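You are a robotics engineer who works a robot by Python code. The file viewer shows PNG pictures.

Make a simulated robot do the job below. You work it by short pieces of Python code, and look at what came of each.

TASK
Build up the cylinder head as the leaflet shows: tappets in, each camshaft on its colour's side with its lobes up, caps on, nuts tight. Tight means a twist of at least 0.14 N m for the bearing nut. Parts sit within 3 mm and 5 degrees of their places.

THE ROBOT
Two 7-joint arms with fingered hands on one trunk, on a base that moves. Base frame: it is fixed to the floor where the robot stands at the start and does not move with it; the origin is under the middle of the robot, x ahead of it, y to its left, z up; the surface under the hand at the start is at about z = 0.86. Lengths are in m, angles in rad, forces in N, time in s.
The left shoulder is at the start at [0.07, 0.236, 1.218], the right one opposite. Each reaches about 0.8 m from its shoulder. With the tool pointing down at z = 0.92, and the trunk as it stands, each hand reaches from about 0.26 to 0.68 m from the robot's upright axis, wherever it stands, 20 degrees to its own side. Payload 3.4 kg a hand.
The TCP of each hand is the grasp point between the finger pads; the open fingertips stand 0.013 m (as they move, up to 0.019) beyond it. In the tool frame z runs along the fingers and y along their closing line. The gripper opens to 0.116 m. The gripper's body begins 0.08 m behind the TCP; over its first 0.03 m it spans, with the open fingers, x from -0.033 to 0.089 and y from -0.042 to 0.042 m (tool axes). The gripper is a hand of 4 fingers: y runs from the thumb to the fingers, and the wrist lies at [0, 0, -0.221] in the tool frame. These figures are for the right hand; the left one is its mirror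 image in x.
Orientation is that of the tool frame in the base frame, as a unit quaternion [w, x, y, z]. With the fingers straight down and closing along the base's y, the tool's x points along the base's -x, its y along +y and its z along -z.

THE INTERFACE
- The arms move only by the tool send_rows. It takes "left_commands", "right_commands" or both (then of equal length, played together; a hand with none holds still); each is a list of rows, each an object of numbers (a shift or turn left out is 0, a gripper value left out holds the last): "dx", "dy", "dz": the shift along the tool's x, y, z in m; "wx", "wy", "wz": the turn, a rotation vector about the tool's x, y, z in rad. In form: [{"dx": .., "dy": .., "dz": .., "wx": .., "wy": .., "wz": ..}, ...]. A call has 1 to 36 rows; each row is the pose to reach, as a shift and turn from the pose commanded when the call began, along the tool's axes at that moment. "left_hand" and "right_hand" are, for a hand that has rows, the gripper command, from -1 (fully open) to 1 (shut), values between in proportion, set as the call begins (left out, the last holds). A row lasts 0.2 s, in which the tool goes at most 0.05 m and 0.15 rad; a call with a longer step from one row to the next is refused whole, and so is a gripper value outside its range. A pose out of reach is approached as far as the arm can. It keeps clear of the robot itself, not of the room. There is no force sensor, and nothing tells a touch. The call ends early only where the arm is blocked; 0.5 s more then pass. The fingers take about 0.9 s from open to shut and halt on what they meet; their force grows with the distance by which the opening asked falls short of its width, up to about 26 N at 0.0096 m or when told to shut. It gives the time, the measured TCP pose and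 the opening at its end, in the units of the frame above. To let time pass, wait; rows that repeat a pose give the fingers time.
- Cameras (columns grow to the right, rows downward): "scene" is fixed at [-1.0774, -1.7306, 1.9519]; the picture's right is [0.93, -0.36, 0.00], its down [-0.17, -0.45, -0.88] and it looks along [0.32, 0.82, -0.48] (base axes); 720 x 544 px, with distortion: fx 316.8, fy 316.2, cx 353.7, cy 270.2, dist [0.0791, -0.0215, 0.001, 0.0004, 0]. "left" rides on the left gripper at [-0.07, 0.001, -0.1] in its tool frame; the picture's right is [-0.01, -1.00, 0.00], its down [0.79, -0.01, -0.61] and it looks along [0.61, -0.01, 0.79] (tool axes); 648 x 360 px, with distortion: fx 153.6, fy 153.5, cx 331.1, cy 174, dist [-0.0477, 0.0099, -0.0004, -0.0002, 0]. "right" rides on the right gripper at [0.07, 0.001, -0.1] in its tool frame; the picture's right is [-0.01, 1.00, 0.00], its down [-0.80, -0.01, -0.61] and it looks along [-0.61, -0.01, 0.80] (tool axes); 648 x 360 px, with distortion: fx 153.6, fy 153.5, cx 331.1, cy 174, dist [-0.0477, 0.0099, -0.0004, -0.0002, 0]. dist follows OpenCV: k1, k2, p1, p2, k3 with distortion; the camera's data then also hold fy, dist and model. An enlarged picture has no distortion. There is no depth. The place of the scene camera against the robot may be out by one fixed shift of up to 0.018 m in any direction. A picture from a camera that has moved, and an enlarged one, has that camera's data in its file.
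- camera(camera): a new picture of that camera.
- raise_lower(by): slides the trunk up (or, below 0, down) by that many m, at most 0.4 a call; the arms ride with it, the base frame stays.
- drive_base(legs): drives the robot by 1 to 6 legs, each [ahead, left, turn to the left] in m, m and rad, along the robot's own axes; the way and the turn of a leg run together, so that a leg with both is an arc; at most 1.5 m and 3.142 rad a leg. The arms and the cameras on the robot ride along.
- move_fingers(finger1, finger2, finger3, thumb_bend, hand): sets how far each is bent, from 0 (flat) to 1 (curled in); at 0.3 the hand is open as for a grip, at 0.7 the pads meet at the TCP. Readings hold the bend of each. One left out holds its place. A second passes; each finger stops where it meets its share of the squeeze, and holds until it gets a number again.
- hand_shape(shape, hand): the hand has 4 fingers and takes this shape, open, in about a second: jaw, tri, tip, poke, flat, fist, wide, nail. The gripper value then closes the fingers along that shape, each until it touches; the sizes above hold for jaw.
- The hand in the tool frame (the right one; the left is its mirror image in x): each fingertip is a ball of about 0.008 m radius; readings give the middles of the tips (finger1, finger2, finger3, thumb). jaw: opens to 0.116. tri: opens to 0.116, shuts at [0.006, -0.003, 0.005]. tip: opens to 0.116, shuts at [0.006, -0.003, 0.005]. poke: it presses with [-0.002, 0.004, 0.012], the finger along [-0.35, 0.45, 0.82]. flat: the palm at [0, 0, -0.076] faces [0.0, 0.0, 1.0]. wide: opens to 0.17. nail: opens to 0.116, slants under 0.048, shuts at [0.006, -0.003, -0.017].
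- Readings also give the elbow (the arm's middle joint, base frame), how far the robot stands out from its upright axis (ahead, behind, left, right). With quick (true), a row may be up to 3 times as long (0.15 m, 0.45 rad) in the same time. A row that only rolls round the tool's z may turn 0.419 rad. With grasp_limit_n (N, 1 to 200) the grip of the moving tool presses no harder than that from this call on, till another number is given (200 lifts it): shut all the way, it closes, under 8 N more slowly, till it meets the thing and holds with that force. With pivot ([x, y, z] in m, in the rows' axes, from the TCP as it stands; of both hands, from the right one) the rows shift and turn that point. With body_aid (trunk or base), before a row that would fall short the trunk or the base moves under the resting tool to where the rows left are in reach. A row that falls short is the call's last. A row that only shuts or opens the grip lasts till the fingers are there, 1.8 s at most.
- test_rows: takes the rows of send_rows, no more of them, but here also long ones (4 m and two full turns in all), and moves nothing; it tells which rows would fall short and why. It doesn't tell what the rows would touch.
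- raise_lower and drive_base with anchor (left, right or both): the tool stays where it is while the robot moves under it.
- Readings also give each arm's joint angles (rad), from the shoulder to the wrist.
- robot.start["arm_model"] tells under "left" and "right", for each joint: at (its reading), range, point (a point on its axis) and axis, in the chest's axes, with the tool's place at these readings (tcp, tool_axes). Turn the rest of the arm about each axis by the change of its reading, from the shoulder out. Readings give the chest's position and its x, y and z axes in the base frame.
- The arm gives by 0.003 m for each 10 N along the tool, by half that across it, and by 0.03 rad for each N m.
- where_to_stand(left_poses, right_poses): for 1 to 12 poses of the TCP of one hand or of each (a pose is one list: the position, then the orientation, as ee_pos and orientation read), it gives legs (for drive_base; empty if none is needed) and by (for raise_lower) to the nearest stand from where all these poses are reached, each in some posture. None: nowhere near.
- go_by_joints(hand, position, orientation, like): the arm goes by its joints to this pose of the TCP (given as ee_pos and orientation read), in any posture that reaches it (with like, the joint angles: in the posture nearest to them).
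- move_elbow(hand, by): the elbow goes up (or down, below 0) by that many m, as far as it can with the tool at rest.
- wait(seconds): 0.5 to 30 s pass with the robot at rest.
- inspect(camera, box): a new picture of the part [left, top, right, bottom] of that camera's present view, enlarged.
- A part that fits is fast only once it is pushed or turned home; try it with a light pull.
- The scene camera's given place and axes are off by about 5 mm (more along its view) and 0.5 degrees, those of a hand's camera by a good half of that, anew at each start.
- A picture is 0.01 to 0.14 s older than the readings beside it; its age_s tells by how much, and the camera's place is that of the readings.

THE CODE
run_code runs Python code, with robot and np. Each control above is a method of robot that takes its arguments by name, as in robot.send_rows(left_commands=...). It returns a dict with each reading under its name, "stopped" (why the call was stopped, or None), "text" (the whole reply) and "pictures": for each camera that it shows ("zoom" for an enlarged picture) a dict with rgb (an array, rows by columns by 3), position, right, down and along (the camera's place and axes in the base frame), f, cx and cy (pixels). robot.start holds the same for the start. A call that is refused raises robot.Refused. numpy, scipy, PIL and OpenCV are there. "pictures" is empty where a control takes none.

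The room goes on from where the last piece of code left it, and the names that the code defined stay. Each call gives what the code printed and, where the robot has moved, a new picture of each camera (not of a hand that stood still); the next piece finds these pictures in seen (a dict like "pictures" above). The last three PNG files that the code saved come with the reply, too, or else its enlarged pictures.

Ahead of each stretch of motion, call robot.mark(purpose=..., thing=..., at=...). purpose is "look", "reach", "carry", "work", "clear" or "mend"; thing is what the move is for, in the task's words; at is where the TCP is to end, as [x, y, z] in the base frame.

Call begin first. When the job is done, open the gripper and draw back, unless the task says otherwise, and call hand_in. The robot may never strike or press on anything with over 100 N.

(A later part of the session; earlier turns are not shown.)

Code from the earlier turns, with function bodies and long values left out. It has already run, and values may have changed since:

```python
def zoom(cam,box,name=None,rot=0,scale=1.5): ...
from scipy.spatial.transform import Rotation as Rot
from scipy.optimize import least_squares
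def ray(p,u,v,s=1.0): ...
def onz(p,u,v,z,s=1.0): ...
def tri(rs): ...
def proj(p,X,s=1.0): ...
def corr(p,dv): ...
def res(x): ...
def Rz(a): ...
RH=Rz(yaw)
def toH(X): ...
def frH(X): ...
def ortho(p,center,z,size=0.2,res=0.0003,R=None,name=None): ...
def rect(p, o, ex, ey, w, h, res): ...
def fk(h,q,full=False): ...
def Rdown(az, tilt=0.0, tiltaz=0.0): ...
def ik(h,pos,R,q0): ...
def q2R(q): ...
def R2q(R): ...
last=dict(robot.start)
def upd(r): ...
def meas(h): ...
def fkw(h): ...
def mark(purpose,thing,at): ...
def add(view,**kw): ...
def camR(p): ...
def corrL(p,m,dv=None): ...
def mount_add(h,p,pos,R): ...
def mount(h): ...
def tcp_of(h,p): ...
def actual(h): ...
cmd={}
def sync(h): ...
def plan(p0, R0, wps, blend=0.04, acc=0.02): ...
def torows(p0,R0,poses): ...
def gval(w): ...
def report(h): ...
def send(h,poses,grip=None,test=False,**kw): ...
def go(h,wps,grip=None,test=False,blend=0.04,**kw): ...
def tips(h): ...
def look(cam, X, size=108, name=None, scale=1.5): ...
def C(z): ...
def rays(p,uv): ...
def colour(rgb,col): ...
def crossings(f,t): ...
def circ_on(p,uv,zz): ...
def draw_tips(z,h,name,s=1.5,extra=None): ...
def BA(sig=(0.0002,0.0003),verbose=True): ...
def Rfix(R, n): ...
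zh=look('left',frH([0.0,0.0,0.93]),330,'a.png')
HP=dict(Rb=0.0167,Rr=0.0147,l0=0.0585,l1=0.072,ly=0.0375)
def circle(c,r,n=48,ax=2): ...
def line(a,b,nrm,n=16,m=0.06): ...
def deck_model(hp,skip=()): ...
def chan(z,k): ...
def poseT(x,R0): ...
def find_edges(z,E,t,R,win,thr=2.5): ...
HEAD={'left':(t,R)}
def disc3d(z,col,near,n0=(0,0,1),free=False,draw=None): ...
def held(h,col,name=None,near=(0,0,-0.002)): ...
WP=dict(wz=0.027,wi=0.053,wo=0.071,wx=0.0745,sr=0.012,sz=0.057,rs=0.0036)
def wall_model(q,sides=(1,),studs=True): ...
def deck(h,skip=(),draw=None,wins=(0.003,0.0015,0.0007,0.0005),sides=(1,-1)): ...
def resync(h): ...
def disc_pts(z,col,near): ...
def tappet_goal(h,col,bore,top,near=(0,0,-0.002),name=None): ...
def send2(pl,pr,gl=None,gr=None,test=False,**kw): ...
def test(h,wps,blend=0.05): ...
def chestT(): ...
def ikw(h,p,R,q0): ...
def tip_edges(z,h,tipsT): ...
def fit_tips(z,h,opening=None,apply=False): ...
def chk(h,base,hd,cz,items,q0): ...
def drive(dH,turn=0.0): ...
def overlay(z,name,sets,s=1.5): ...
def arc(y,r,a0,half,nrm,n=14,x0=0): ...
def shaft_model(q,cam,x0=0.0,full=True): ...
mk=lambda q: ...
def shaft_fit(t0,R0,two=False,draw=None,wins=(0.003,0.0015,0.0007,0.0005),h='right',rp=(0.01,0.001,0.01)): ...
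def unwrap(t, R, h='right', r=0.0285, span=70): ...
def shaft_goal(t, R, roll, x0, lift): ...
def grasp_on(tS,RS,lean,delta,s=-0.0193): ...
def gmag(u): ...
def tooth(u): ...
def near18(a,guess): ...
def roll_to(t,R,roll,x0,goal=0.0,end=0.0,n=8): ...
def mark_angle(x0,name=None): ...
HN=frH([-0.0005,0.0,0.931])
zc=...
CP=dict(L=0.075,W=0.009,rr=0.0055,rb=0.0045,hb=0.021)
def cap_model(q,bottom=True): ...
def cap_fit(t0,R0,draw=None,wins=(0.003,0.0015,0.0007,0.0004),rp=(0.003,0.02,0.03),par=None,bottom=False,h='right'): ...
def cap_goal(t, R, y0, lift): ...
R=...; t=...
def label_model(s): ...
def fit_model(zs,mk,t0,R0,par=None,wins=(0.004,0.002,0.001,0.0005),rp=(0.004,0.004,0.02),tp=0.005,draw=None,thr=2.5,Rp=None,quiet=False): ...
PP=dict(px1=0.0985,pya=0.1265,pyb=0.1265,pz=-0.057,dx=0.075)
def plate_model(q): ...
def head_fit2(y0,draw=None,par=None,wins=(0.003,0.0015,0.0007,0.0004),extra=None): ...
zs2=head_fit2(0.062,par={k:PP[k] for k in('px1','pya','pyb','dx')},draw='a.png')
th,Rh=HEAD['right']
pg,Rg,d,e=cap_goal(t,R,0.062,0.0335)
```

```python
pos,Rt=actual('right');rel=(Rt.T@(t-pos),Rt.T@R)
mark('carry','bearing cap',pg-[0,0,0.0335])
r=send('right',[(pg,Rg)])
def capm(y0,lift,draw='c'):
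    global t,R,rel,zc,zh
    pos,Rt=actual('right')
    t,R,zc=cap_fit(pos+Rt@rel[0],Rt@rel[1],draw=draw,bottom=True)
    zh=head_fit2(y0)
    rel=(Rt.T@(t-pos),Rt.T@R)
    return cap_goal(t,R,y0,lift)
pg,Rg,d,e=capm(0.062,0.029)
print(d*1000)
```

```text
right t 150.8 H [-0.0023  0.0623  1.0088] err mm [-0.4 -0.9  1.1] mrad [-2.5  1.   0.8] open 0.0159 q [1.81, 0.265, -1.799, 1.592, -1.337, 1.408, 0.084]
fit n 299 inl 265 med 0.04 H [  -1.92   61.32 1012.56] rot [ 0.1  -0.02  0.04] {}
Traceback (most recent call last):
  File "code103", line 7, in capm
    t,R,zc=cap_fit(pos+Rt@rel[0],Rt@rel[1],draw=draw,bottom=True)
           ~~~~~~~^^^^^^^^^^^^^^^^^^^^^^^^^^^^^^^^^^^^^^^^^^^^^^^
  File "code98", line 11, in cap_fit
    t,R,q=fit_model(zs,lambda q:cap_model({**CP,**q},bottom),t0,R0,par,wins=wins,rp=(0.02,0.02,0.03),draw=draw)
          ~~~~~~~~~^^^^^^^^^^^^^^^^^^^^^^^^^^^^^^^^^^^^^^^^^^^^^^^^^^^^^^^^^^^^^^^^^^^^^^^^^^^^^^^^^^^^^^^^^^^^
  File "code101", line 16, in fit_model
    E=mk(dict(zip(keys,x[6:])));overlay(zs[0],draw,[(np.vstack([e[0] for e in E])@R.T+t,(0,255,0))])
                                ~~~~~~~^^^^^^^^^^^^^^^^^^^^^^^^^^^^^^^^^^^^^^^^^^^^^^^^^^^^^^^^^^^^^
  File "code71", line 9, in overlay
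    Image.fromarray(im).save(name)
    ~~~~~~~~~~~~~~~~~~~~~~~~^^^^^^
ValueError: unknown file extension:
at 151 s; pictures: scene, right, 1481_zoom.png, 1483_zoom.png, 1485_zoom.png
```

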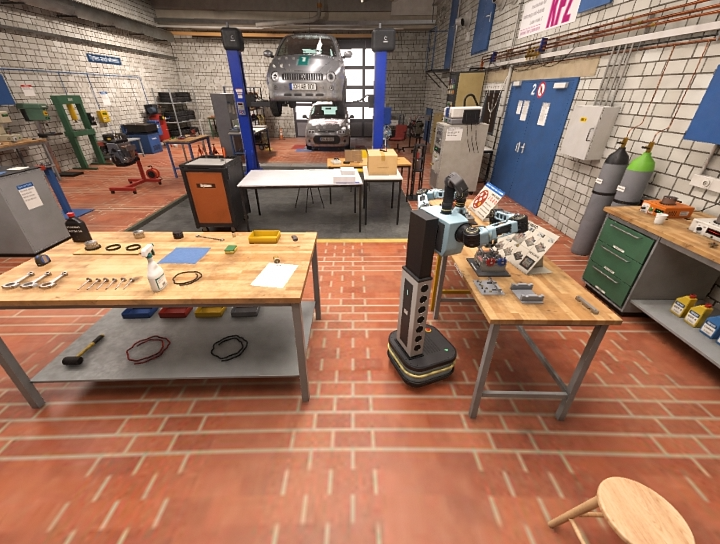

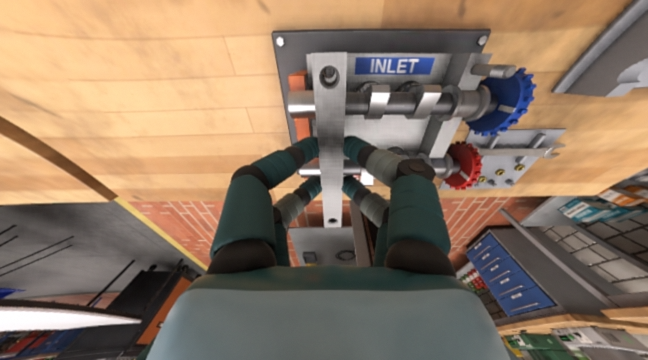

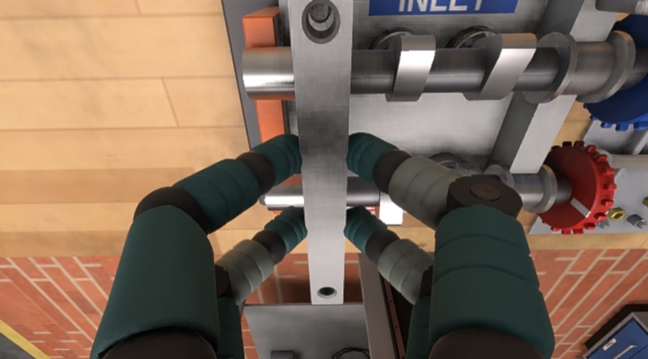

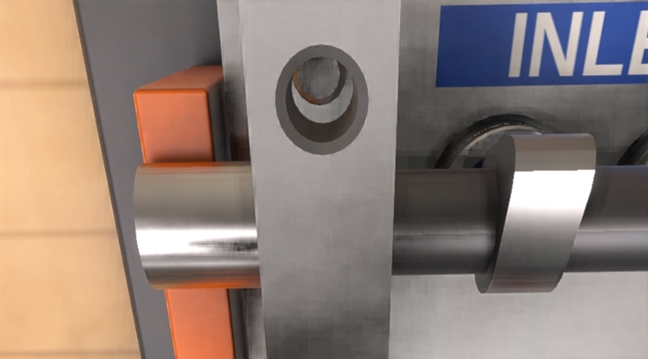

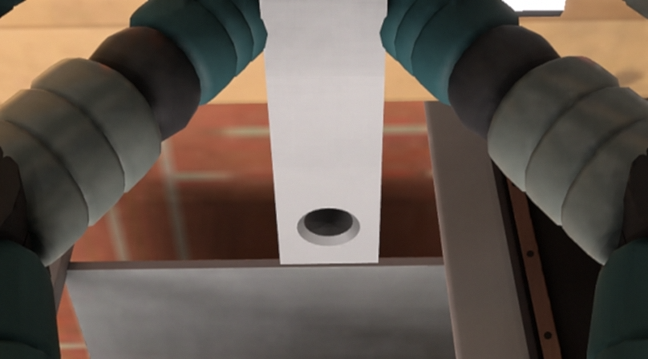

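```python
def capm(y0,lift,draw='c.png'):
    global t,R,rel,zc,zh
    pos,Rt=actual('right')
    t,R,zc=cap_fit(pos+Rt@rel[0],Rt@rel[1],draw=draw,bottom=True)
    zh=head_fit2(y0,draw='h.png')
    rel=(Rt.T@(t-pos),Rt.T@R)
    return cap_goal(t,R,y0,lift)
pg,Rg,d,e=capm(0.062,0.029)
print(d*1000)
z=look('right',t+R@[0.064,0,-0.011],60,'hole.png')
```

```text
fit n 298 inl 262 med 0.04 H [  -1.92   61.32 1012.56] rot [ 0.09 -0.02  0.04] {}
cap in tool [ 0.36  1.04 -3.75] rot [ 0.24  0.4  -0.49]
fit n 721 inl 455 med 0.13 H [ -0.92  -0.45 932.25] rot [ 0.02 -0.06  0.18] {}
hole 1 underside off mm [-0.74 -0.16 33.98]
hole -1 underside off mm [-0.74 -0.28 34.09]
roll,pitch,yaw [-0.05  0.05  0.05]
[-0.7392 -0.2169 34.0334]
at 151 s; pictures: c.png, h.png, hole.png
```

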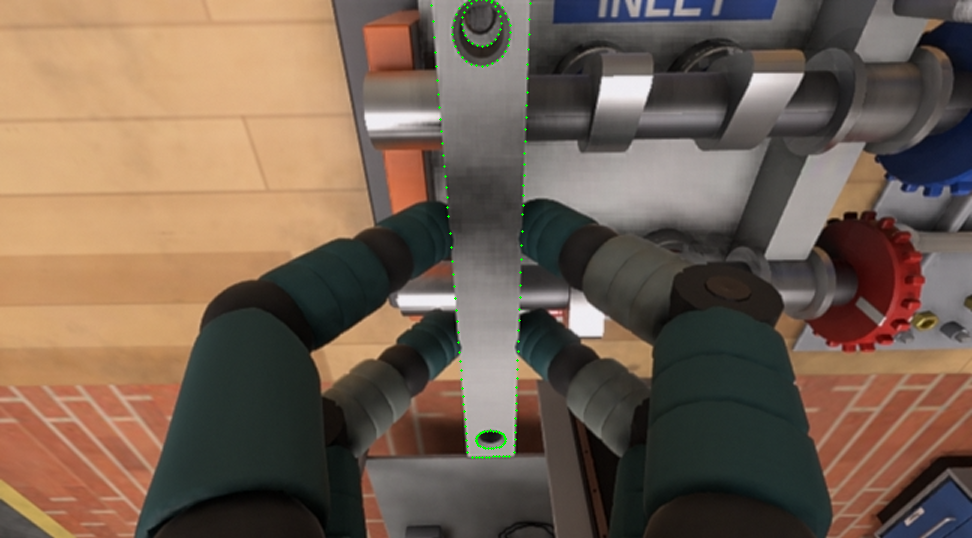

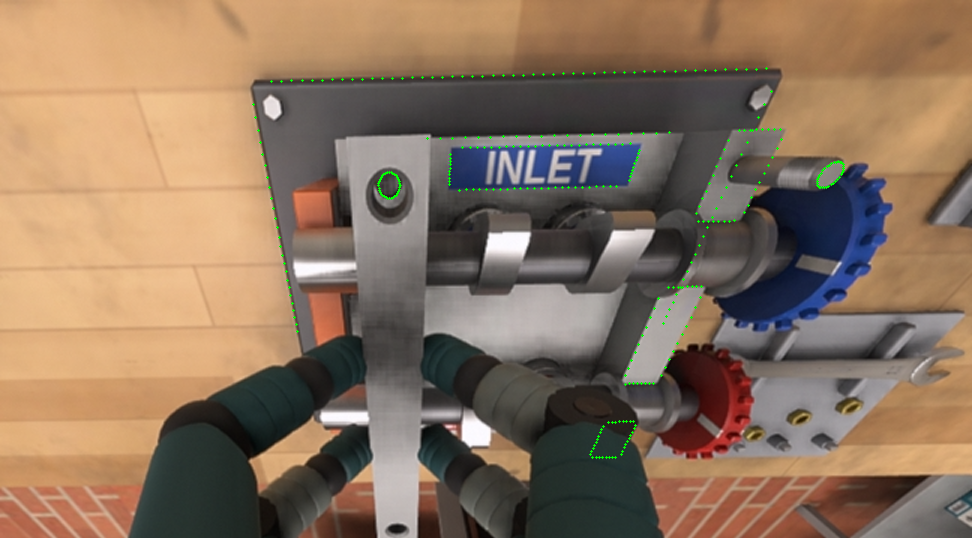

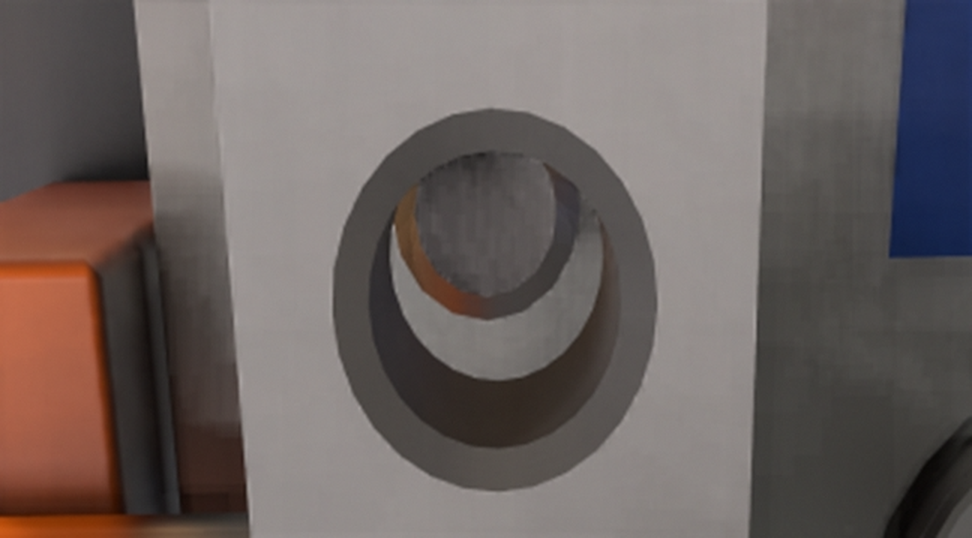

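```python
sync('right')
pg,Rg,d,e=cap_goal(t,R,0.062,0.0275)
r=send('right',[(pg+[0,0,0.0055],Rg),(pg+[0,0,0.003],Rg),(pg,Rg)])
pg,Rg,d,e=capm(0.062,0.015)
print(d*1000)
z=look('right',t+R@[0.064,0,-0.011],60,'hole.png')
```

```text
hole 1 underside off mm [-0.74 -0.16 33.98]
hole -1 underside off mm [-0.74 -0.28 34.09]
roll,pitch,yaw [-0.05  0.05  0.05]
right t 151.8 H [-0.0012  0.0631  1.0028] err mm [0.4 0.6 0.5] mrad [-1.7 -1.7 -0.3] open 0.0159 q [1.799, 0.264, -1.806, 1.59, -1.346, 1.398, 0.084]
fit n 298 inl 252 med 0.051 H [  -0.87   62.06 1006.57] rot [ 0.51  0.07 -0.19] {}
cap in tool [ 0.33  1.07 -3.75] rot [ 0.75  0.34 -0.3 ]
fit n 721 inl 517 med 0.084 H [ -0.82   0.5  932.73] rot [-0.11  0.11 -0.03] {}
hole 1 underside off mm [-0.15 -0.38 27.93]
hole -1 underside off mm [-0.15 -0.38 27.48]
roll,pitch,yaw [ 0.54 -0.2  -0.  ]
[-0.1512 -0.3795 27.7086]
at 152 s; pictures: scene, right, c.png, h.png, hole.png
```

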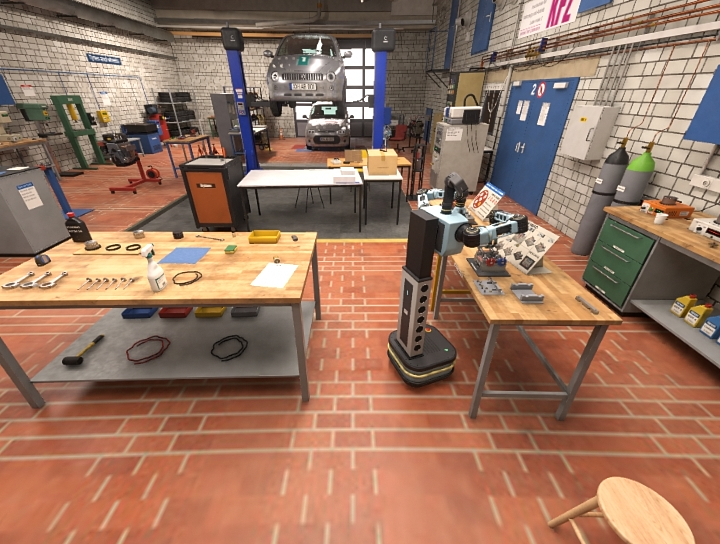

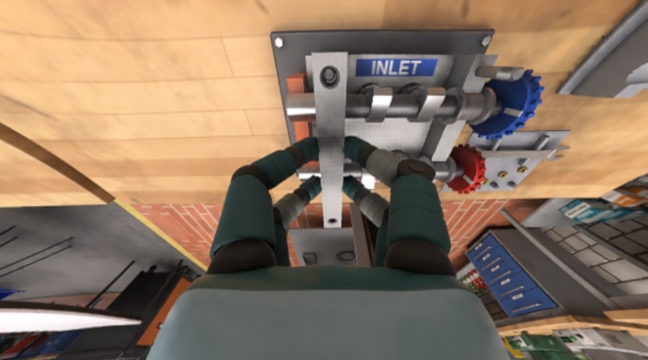

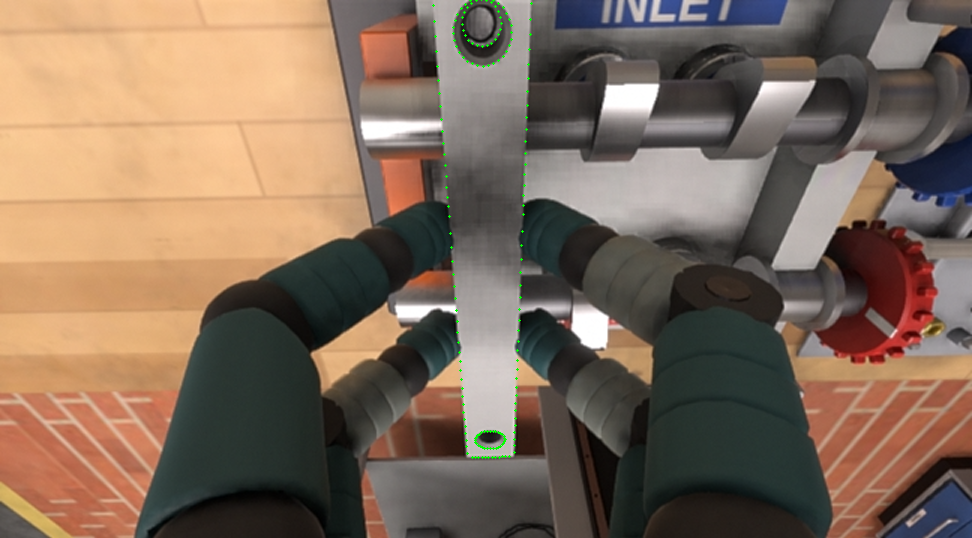

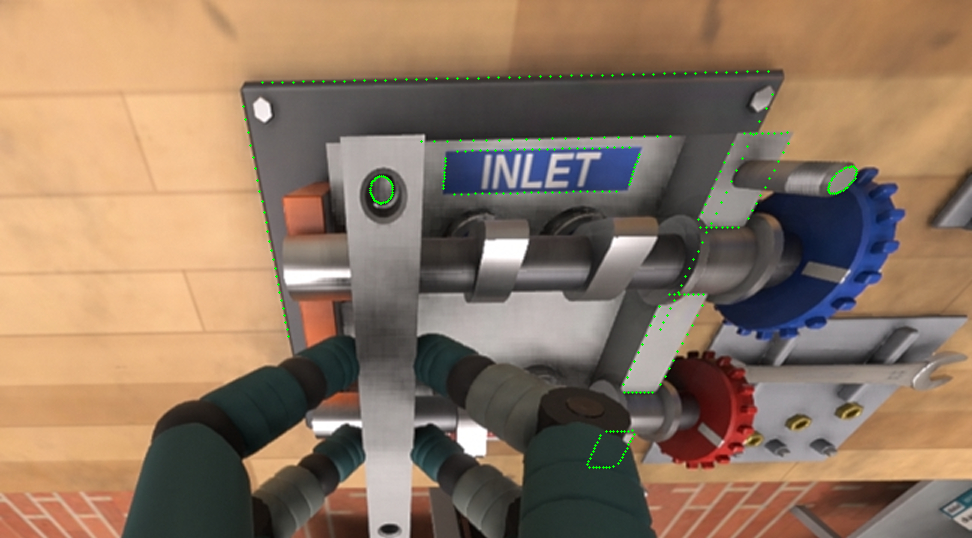

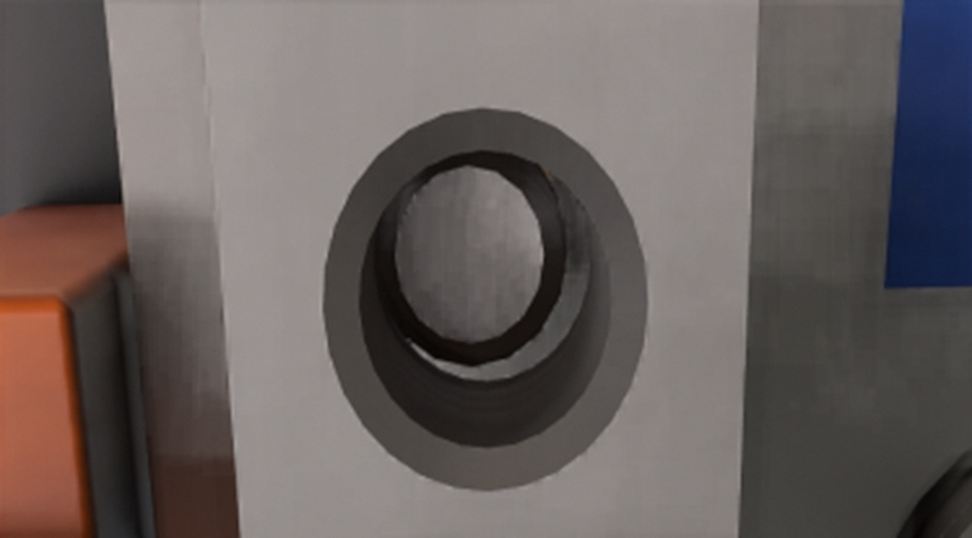

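```python
sync('right')
p0,R0=cmd['right']
dy=RH@[0.0001,0.0006,0]
r=send('right',[(p0+dy+[0,0,-dz],R0) for dz in (0.004,0.009,0.014,0.019,0.023)])
pg,Rg,d,e=capm(0.062,0.0)
print(d*1000)
z=look('right',t+R@[0.064,0,-0.011],60,'hole.png')
```

```text
right t 153.3 H [0.0004 0.0645 0.9779] err mm [ 1.5  0.8 -2. ] mrad [ 0.8  1.6 -0.4] open 0.0159 q [1.761, 0.253, -1.834, 1.581, -1.382, 1.36, 0.087]
fit n 286 inl 232 med 0.058 H [  0.68  63.46 981.55] rot [-0.81 -0.06  0.05] {}
cap in tool [ 0.29  1.09 -3.69] rot [-0.06  0.4  -0.35]
fit n 616 inl 447 med 0.111 H [  0.15   1.2  931.41] rot [-0.1   0.03 -0.06] {}
hole 1 underside off mm [0.47 0.15 4.1 ]
hole -1 underside off mm [0.47 0.02 3.89]
roll,pitch,yaw [-0.24 -0.09  0.06]
[0.4658 0.0885 3.9935]
at 153 s; pictures: scene, right, c.png, h.png, hole.png
```

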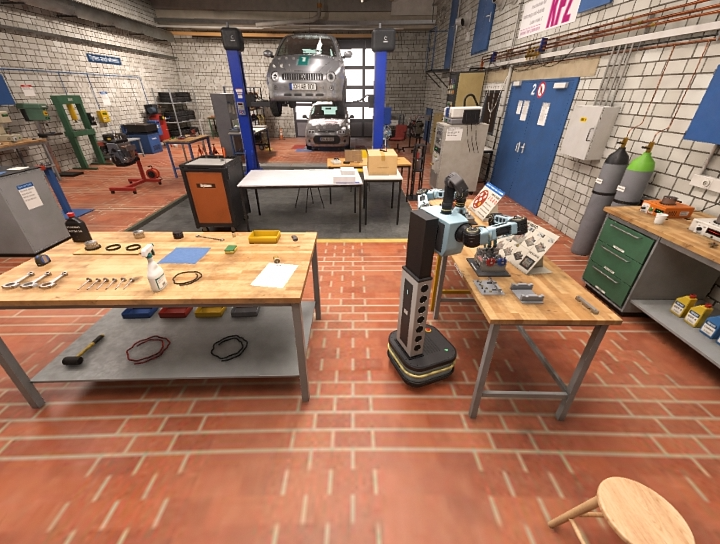

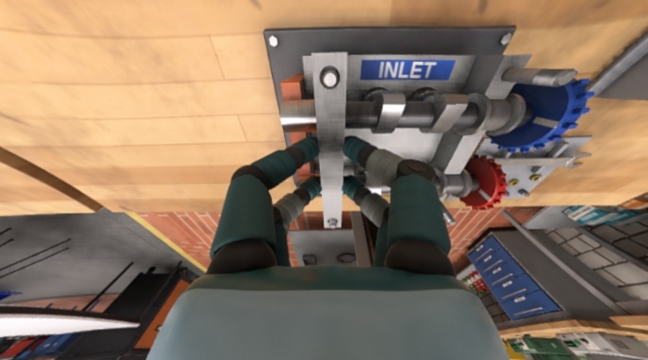

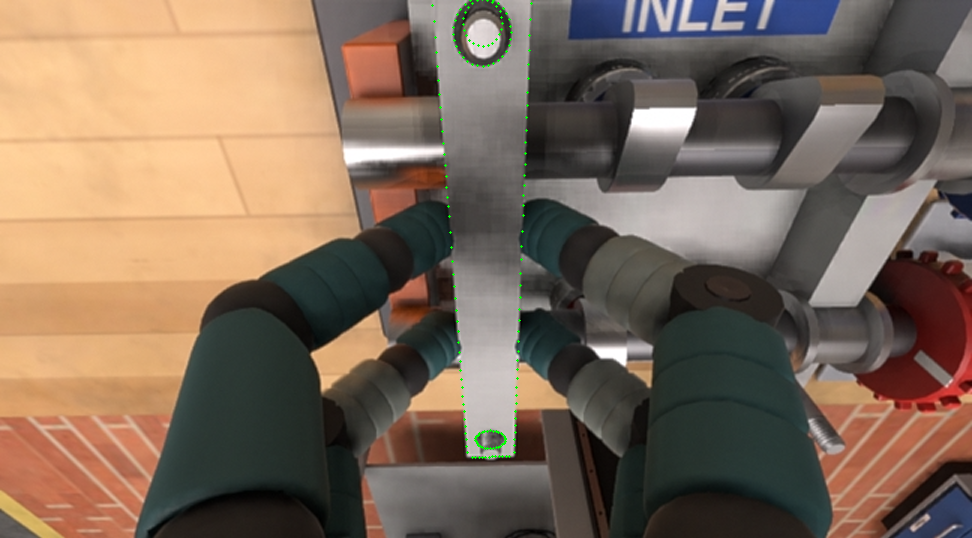

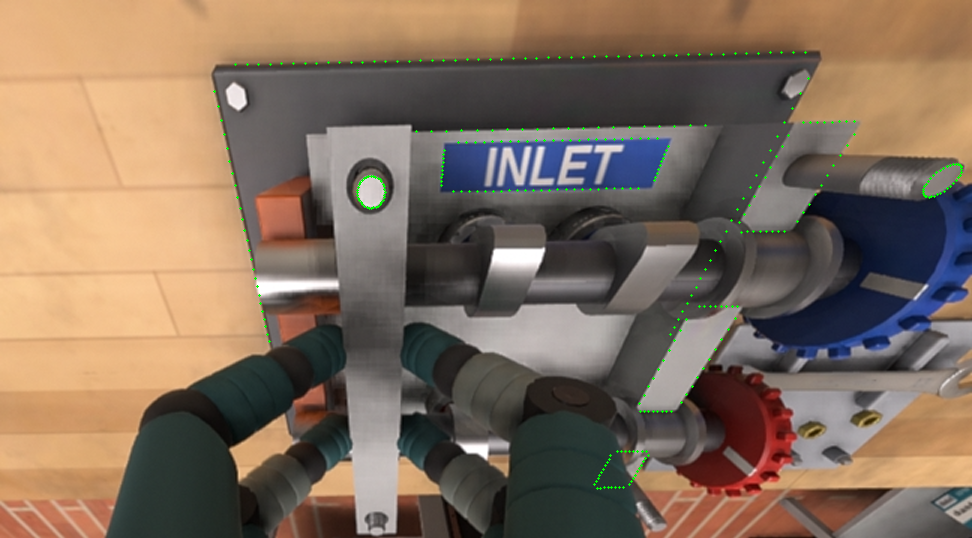

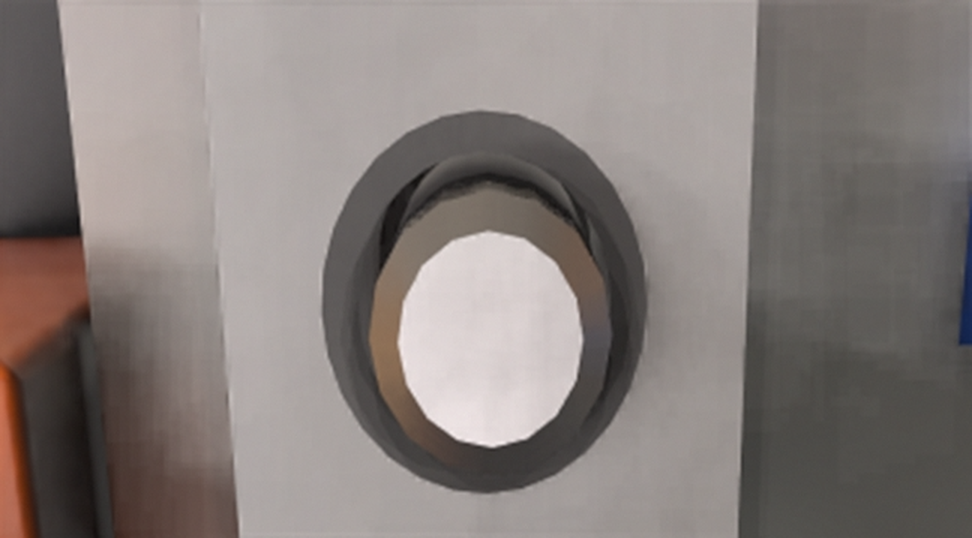

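```python
sync('right')
p0,R0=cmd['right']
dy=RH@[-0.0003,0.0,0]
r=send('right',[(p0+dy+[0,0,-dz],R0) for dz in (0.0025,0.0048)])
pg,Rg,d,e=capm(0.062,0.0)
print(d*1000)
```

```text
right t 154.0 H [-0.0002  0.0652  0.9751] err mm [-0.3  0.7  2. ] mrad [-0.  -0.9  0.3] open 0.016 q [1.754, 0.251, -1.84, 1.581, -1.388, 1.353, 0.089]
fit n 286 inl 229 med 0.061 H [  0.1   64.13 978.84] rot [-0.85 -0.11 -0.03] {}
cap in tool [ 0.28  1.08 -3.74] rot [-0.91  0.51 -0.32]
fit n 587 inl 469 med 0.091 H [  0.07   1.6  932.57] rot [-0.13  0.02 -0.04] {}
hole 1 underside off mm [0.06 0.05 0.43]
hole -1 underside off mm [ 0.06 -0.02 -0.12]
roll,pitch,yaw [-1.05 -0.25  0.03]
[0.0641 0.0108 0.1552]
at 154 s; pictures: scene, right, c.png, h.png
```

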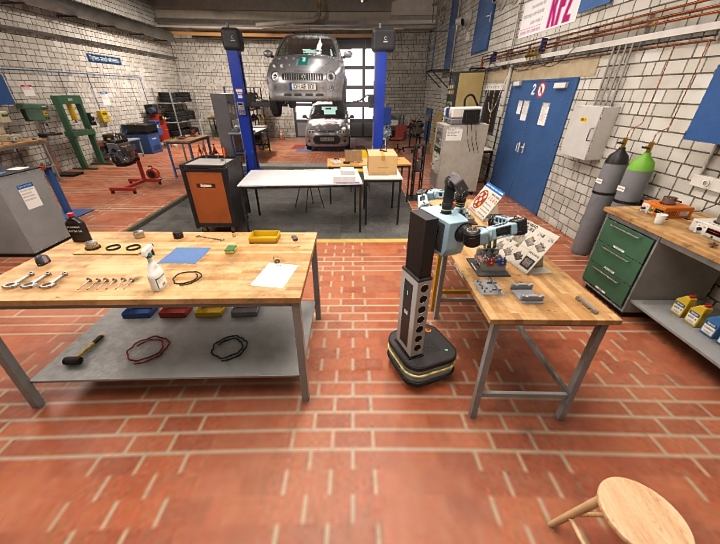

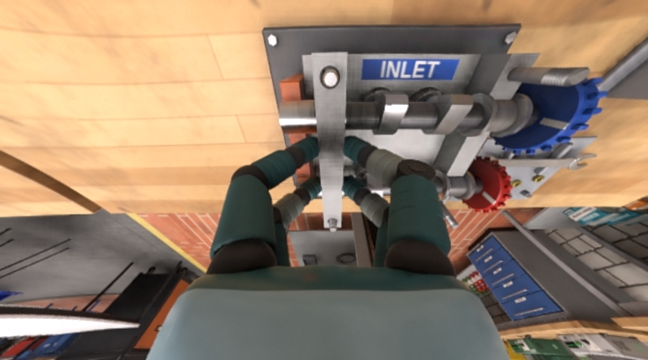

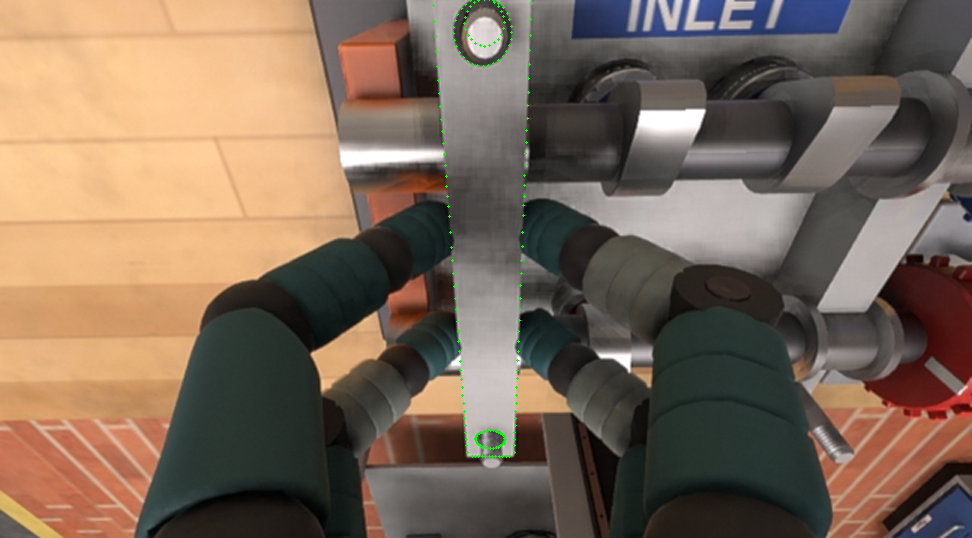

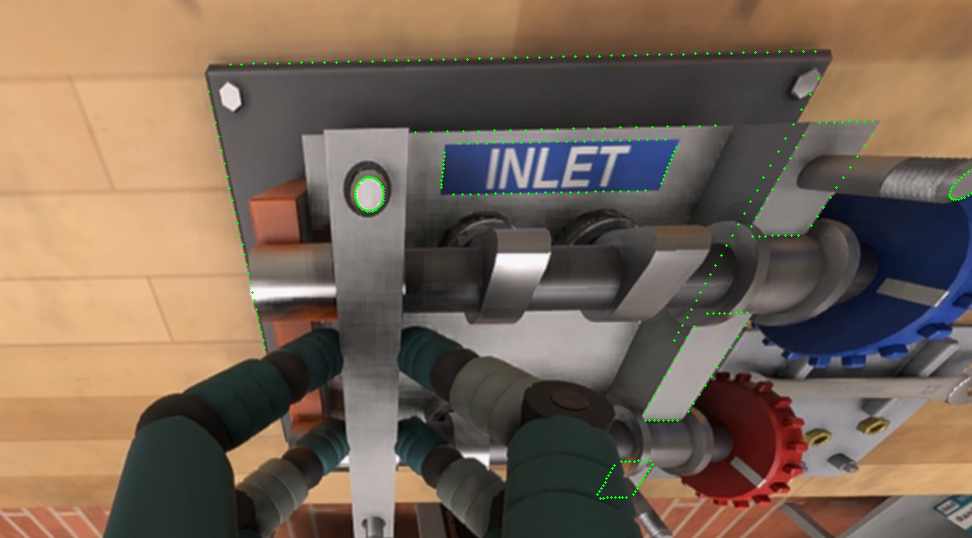

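```python
print(last['stands out'],last['chest position'],last['robot x, y, heading'],last['trunk travel left (down, up)'])
bx=toH([*last['robot x, y, heading'][:2],0]);cp=toH(last['chest position']);print(bx,cp)
q0=last['right_joint angles']
for base in [(-0.32,-0.20),(-0.34,-0.20),(-0.36,-0.22),(-0.35,-0.18),(-0.38,-0.24)]:
    print(base)
    chk('right',(base[0]+cp[0]-bx[0],base[1]+cp[1]-bx[1]),21.2,cp[2],[('c2',[0.365,-0.456,0.88],Rdown(-86)),('c2up',[0.365,-0.456,0.96],Rdown(-86)),('place',[0,-0.062,0.975],Rdown(0))],q0)
z=look('scene',frH([-0.3,-0.15,0.6]),200,'a.png')
```

```text
[0.544, 0.263, 0.545, 0.341] [0.0822, -0.1828, 1.2173] [0.0807, -0.1851, 0.002] [-0.726, 0.214]
[-0.4177 -0.0991  0.    ] [-0.4171 -0.0964  1.2173]
(-0.32, -0.2)
c2       err   0.0 [ 1.5   0.89 -1.94  0.81 -1.3   1.24  0.19] elbowH [ 0.08 -0.5   1.19]
c2up     err   0.0 [ 1.69  0.96 -1.95  0.93 -1.34  1.39  0.24] elbowH [ 0.07 -0.52  1.23]
place    err   0.0 [ 1.8   0.28 -1.84  1.95 -1.43  1.31  0.42] elbowH [ 0.09 -0.34  1.27]
(-0.34, -0.2)
c2       err   0.0 [ 1.43  0.74 -1.86  0.53 -1.28  1.29  0.06] elbowH [ 0.07 -0.47  1.18]
c2up     err   0.0 [ 1.63  0.84 -1.91  0.71 -1.32  1.42  0.14] elbowH [ 0.06 -0.49  1.22]
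place    err   0.0 [ 1.79  0.31 -1.84  1.91 -1.43  1.31  0.35] elbowH [ 0.07 -0.35  1.27]
(-0.36, -0.22)
c2       err   6.7 [ 1.37  0.54 -1.74  0.2  -1.34  1.32 -0.05] elbowH [ 0.06 -0.43  1.16]
c2up     err   0.0 [ 1.54  0.59 -1.83  0.29 -1.31  1.47 -0.01] elbowH [ 0.06 -0.45  1.2 ]
place    err   0.0 [ 1.78  0.25 -1.84  1.78 -1.41  1.32  0.28] elbowH [ 0.05 -0.35  1.27]
(-0.35, -0.18)
c2       err   3.1 [ 1.35  0.61 -1.71  0.2  -1.34  1.34 -0.12] elbowH [ 0.07 -0.41  1.16]
c2up     err   0.0 [ 1.58  0.76 -1.87  0.49 -1.31  1.45  0.  ] elbowH [ 0.06 -0.45  1.21]
place    err   0.0 [ 1.8   0.38 -1.86  1.96 -1.44  1.31  0.33] elbowH [ 0.07 -0.35  1.27]
(-0.38, -0.24)
c2       err  19.3 [ 1.37  0.51 -1.72  0.2  -1.37  1.28 -0.02] elbowH [ 0.04 -0.44  1.16]
c2up     err  12.2 [ 1.53  0.51 -1.85  0.2  -1.29  1.44 -0.02] elbowH [ 0.04 -0.44  1.2 ]
place    err   0.0 [ 1.76  0.2  -1.83  1.64 -1.4   1.34  0.2 ] elbowH [ 0.03 -0.36  1.26]
at 154 s; pictures: a.png
```

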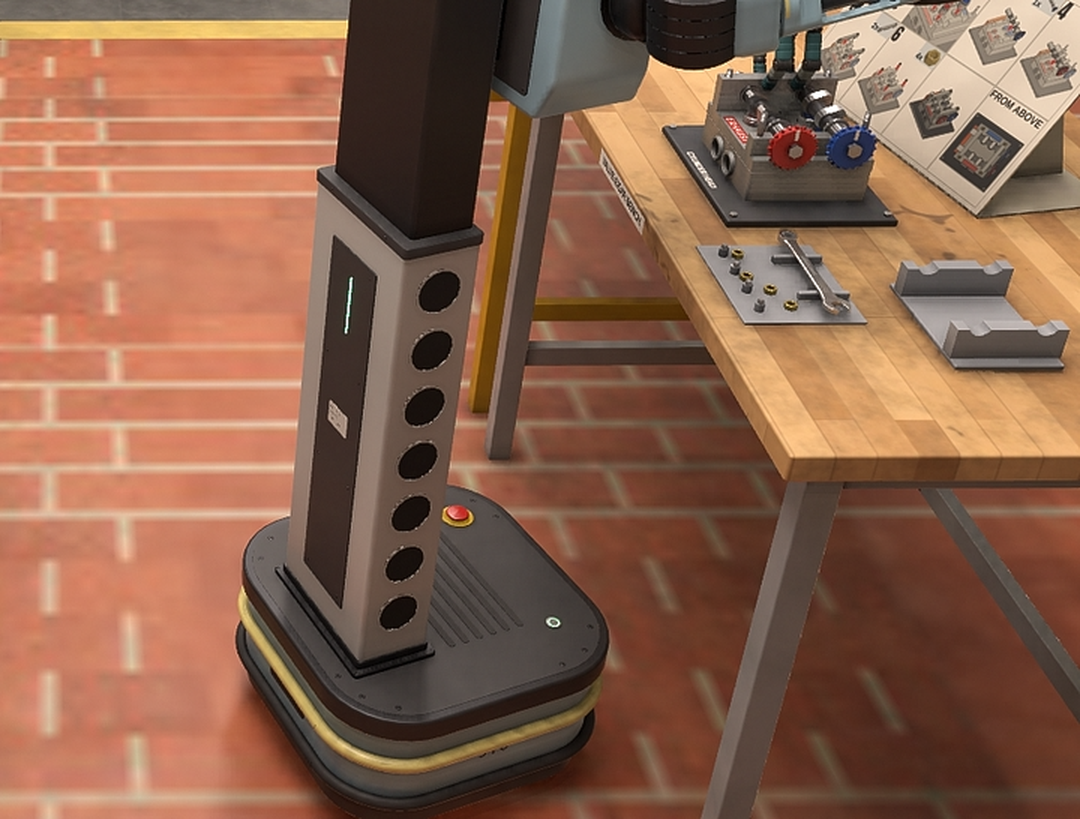

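```python
p,Rt=resync('right')
c2=frH([0.365,-0.456,0.885]);Rc2=Rdown(-86);dB=np.array([0.093,-0.101,0])
pre=c2+[0,0,0.10]-RH@dB
wp=[(p+[0,0,0.04],None,0.02),(p+RH@[0.02,-0.03,0.085],None,0.035),(pre+[0,0,0.03],Rc2,0.045)]
if test('right',wp,0.03):
    mark('clear','bearing cap',p+[0,0,0.08]);send('right',[cmd['right']],grip=gval(0.033))
    tt,RR,zc=cap_fit(t,R,draw='a.png');head_fit2(0.062);cap_goal(tt,RR,0.062,0)
    mark('reach','bearing cap',c2);go('right',wp,blend=0.03,grip=gval(0.036))
    drive(dB)
    z=look('right',c2,330,'b.png');z=look('scene',HN+[0,0,0.04],44,'c.png',1.0)
```

```text
17 every row is in reach
right t 155.4 H [-0.0013  0.0643  0.9743] err mm [-0.5  0.8  0.7] mrad [-1.7  2.5  1.5] open 0.0329 q [1.752, 0.25, -1.84, 1.58, -1.389, 1.351, 0.089]
fit n 275 inl 230 med 0.049 H [ -0.74  62.79 978.63] rot [0.83 0.2  0.05] {}
cap in tool [ 0.58  1.53 -4.29] rot [-0.11  0.43 -0.25]
fit n 559 inl 428 med 0.08 H [ -0.81   0.37 932.45] rot [-0.11  0.1  -0.03] {}
hole 1 underside off mm [0.   0.31 0.19]
hole -1 underside off mm [ 0.01  0.17 -0.09]
roll,pitch,yaw [-0.24 -0.13  0.07]
right t 160.1 H [ 0.272  -0.3556  1.013 ] err mm [-0.  -0.6 -2. ] mrad [ 4.3  1.4 -4.2] open 0.0336 q [1.772, 0.956, -1.892, 0.922, -1.381, 1.515, 0.244]
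base H [-0.3294 -0.1986  0.    ] 0.003
at 162 s; pictures: scene, right, left, a.png, b.png, c.png
```

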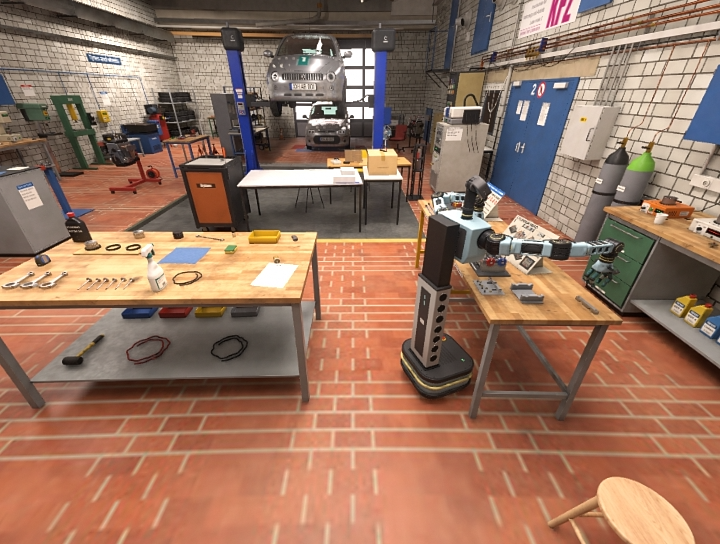

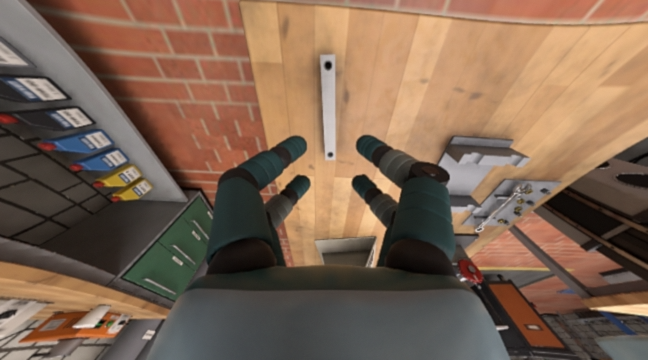

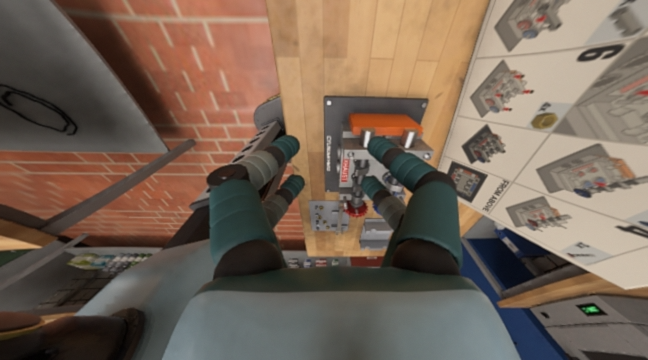

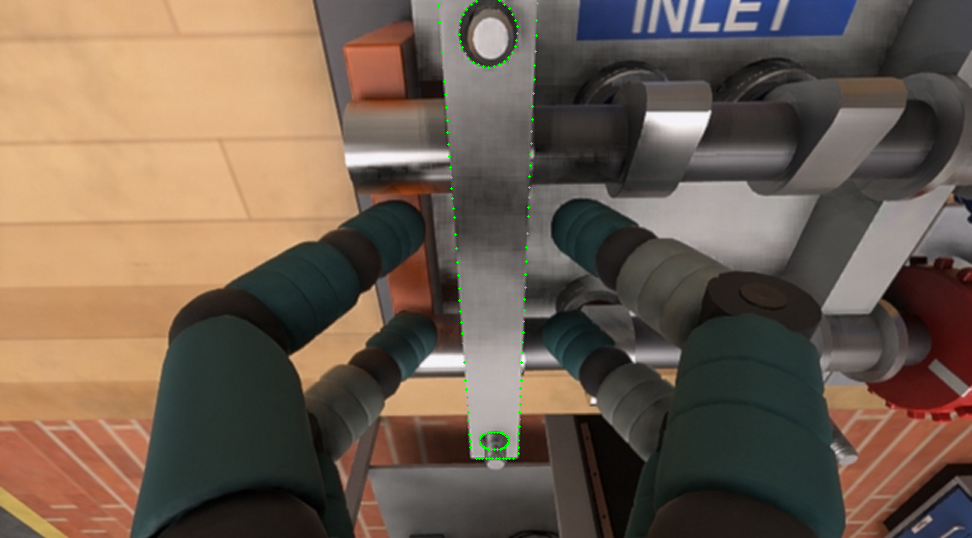

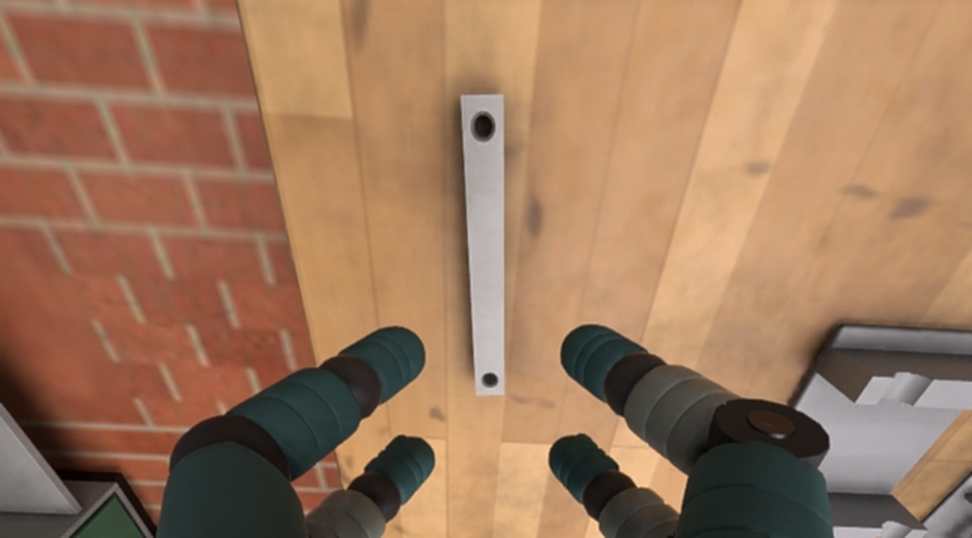

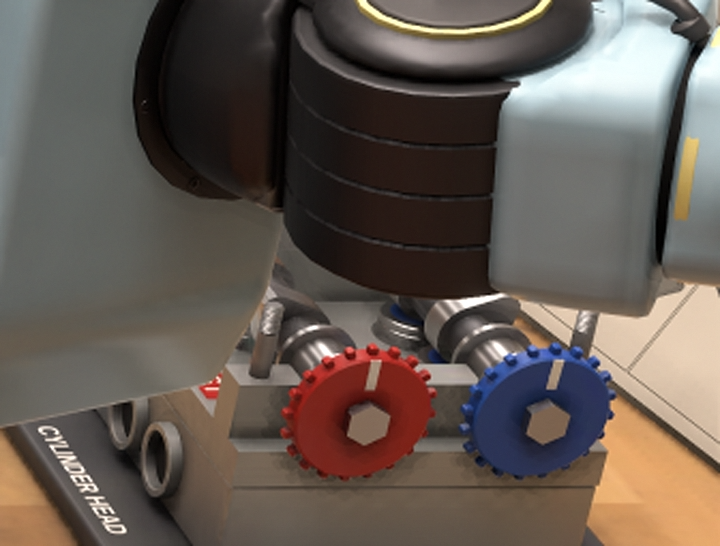

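```python
Rk=RH@Rz(np.radians(-86))
t,R,zs=cap_fit(c2,Rk,wins=(0.006,0.003,0.0015,0.0007))
t,R,zs=cap_fit(t,R,wins=(0.001,0.0005,0.0004),draw='a.png')
az=np.degrees(np.arctan2(*(RH.T@R[:,0])[1::-1]));print(az)
z=zoom('left',[430,0,648,290],'b.png',rot=90,scale=1.5)
z=zoom('left',[460,50,600,170],'c.png',rot=90,scale=1.5)
```

```text
fit n 346 inl 229 med 0.083 H [ 365.21 -456.66  882.84] rot [-0.11 -0.49  0.42] {}
cap in tool [  2.77  -1.62 129.42] rot [-0.13  0.82 -0.52]
fit n 348 inl 246 med 0.077 H [ 365.19 -456.66  882.86] rot [-0.04  0.    0.02] {}
cap in tool [  2.77  -1.6  129.4 ] rot [-0.17  0.82 -0.54]
-85.56502289539922
at 162 s; pictures: a.png, b.png, c.png
```

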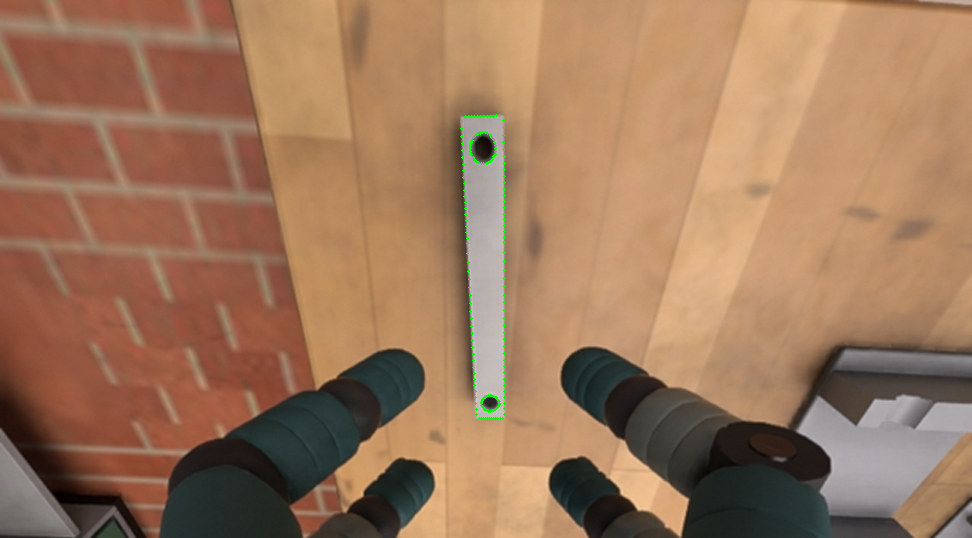

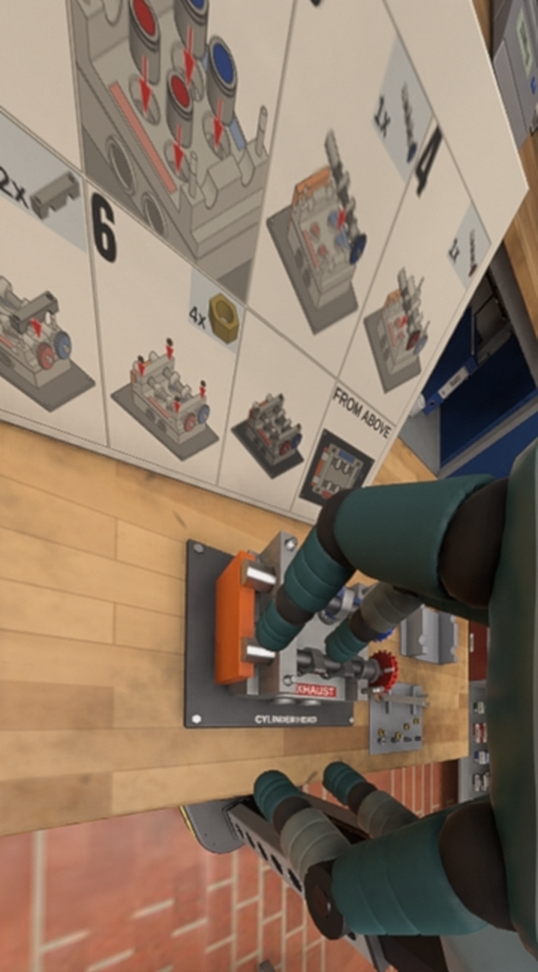

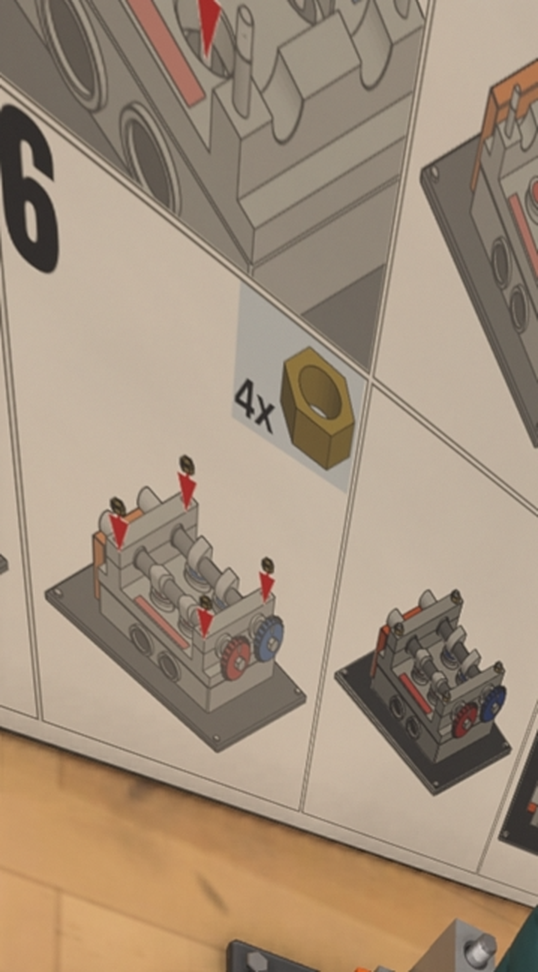

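```python
sync('right');Rg=Rdown(az);g=t-[0,0,0.0066]-Rg@[0,0,0.0045]
mark('reach','bearing cap',g)
wp=[(g+[0,0,0.025],Rg,0.035),(g,None,0.01)]
if test('right',wp,0.005):
    go('right',wp,blend=0.005)
    t,R,zs=cap_fit(t,RH@Rz(np.radians(az)),draw='a.png');pos,Rt=actual('right');rel=(Rt.T@(t-pos),Rt.T@R)
```

```text
8 every row is in reach
right t 164.3 H [ 0.367  -0.4559  0.8817] err mm [1.8 0.7 0.9] mrad [-2.3 -3.1 -0.7] open 0.0336 q [1.471, 0.869, -1.88, 0.777, -1.339, 1.253, 0.175]
fit n 293 inl 277 med 0.035 H [ 366.81 -455.98  884.07] rot [-0.03 -0.09 -0.06] {}
cap in tool [ 0.06  0.22 -2.37] rot [-0.2  -0.06  0.02]
at 164 s; pictures: scene, right, a.png
```

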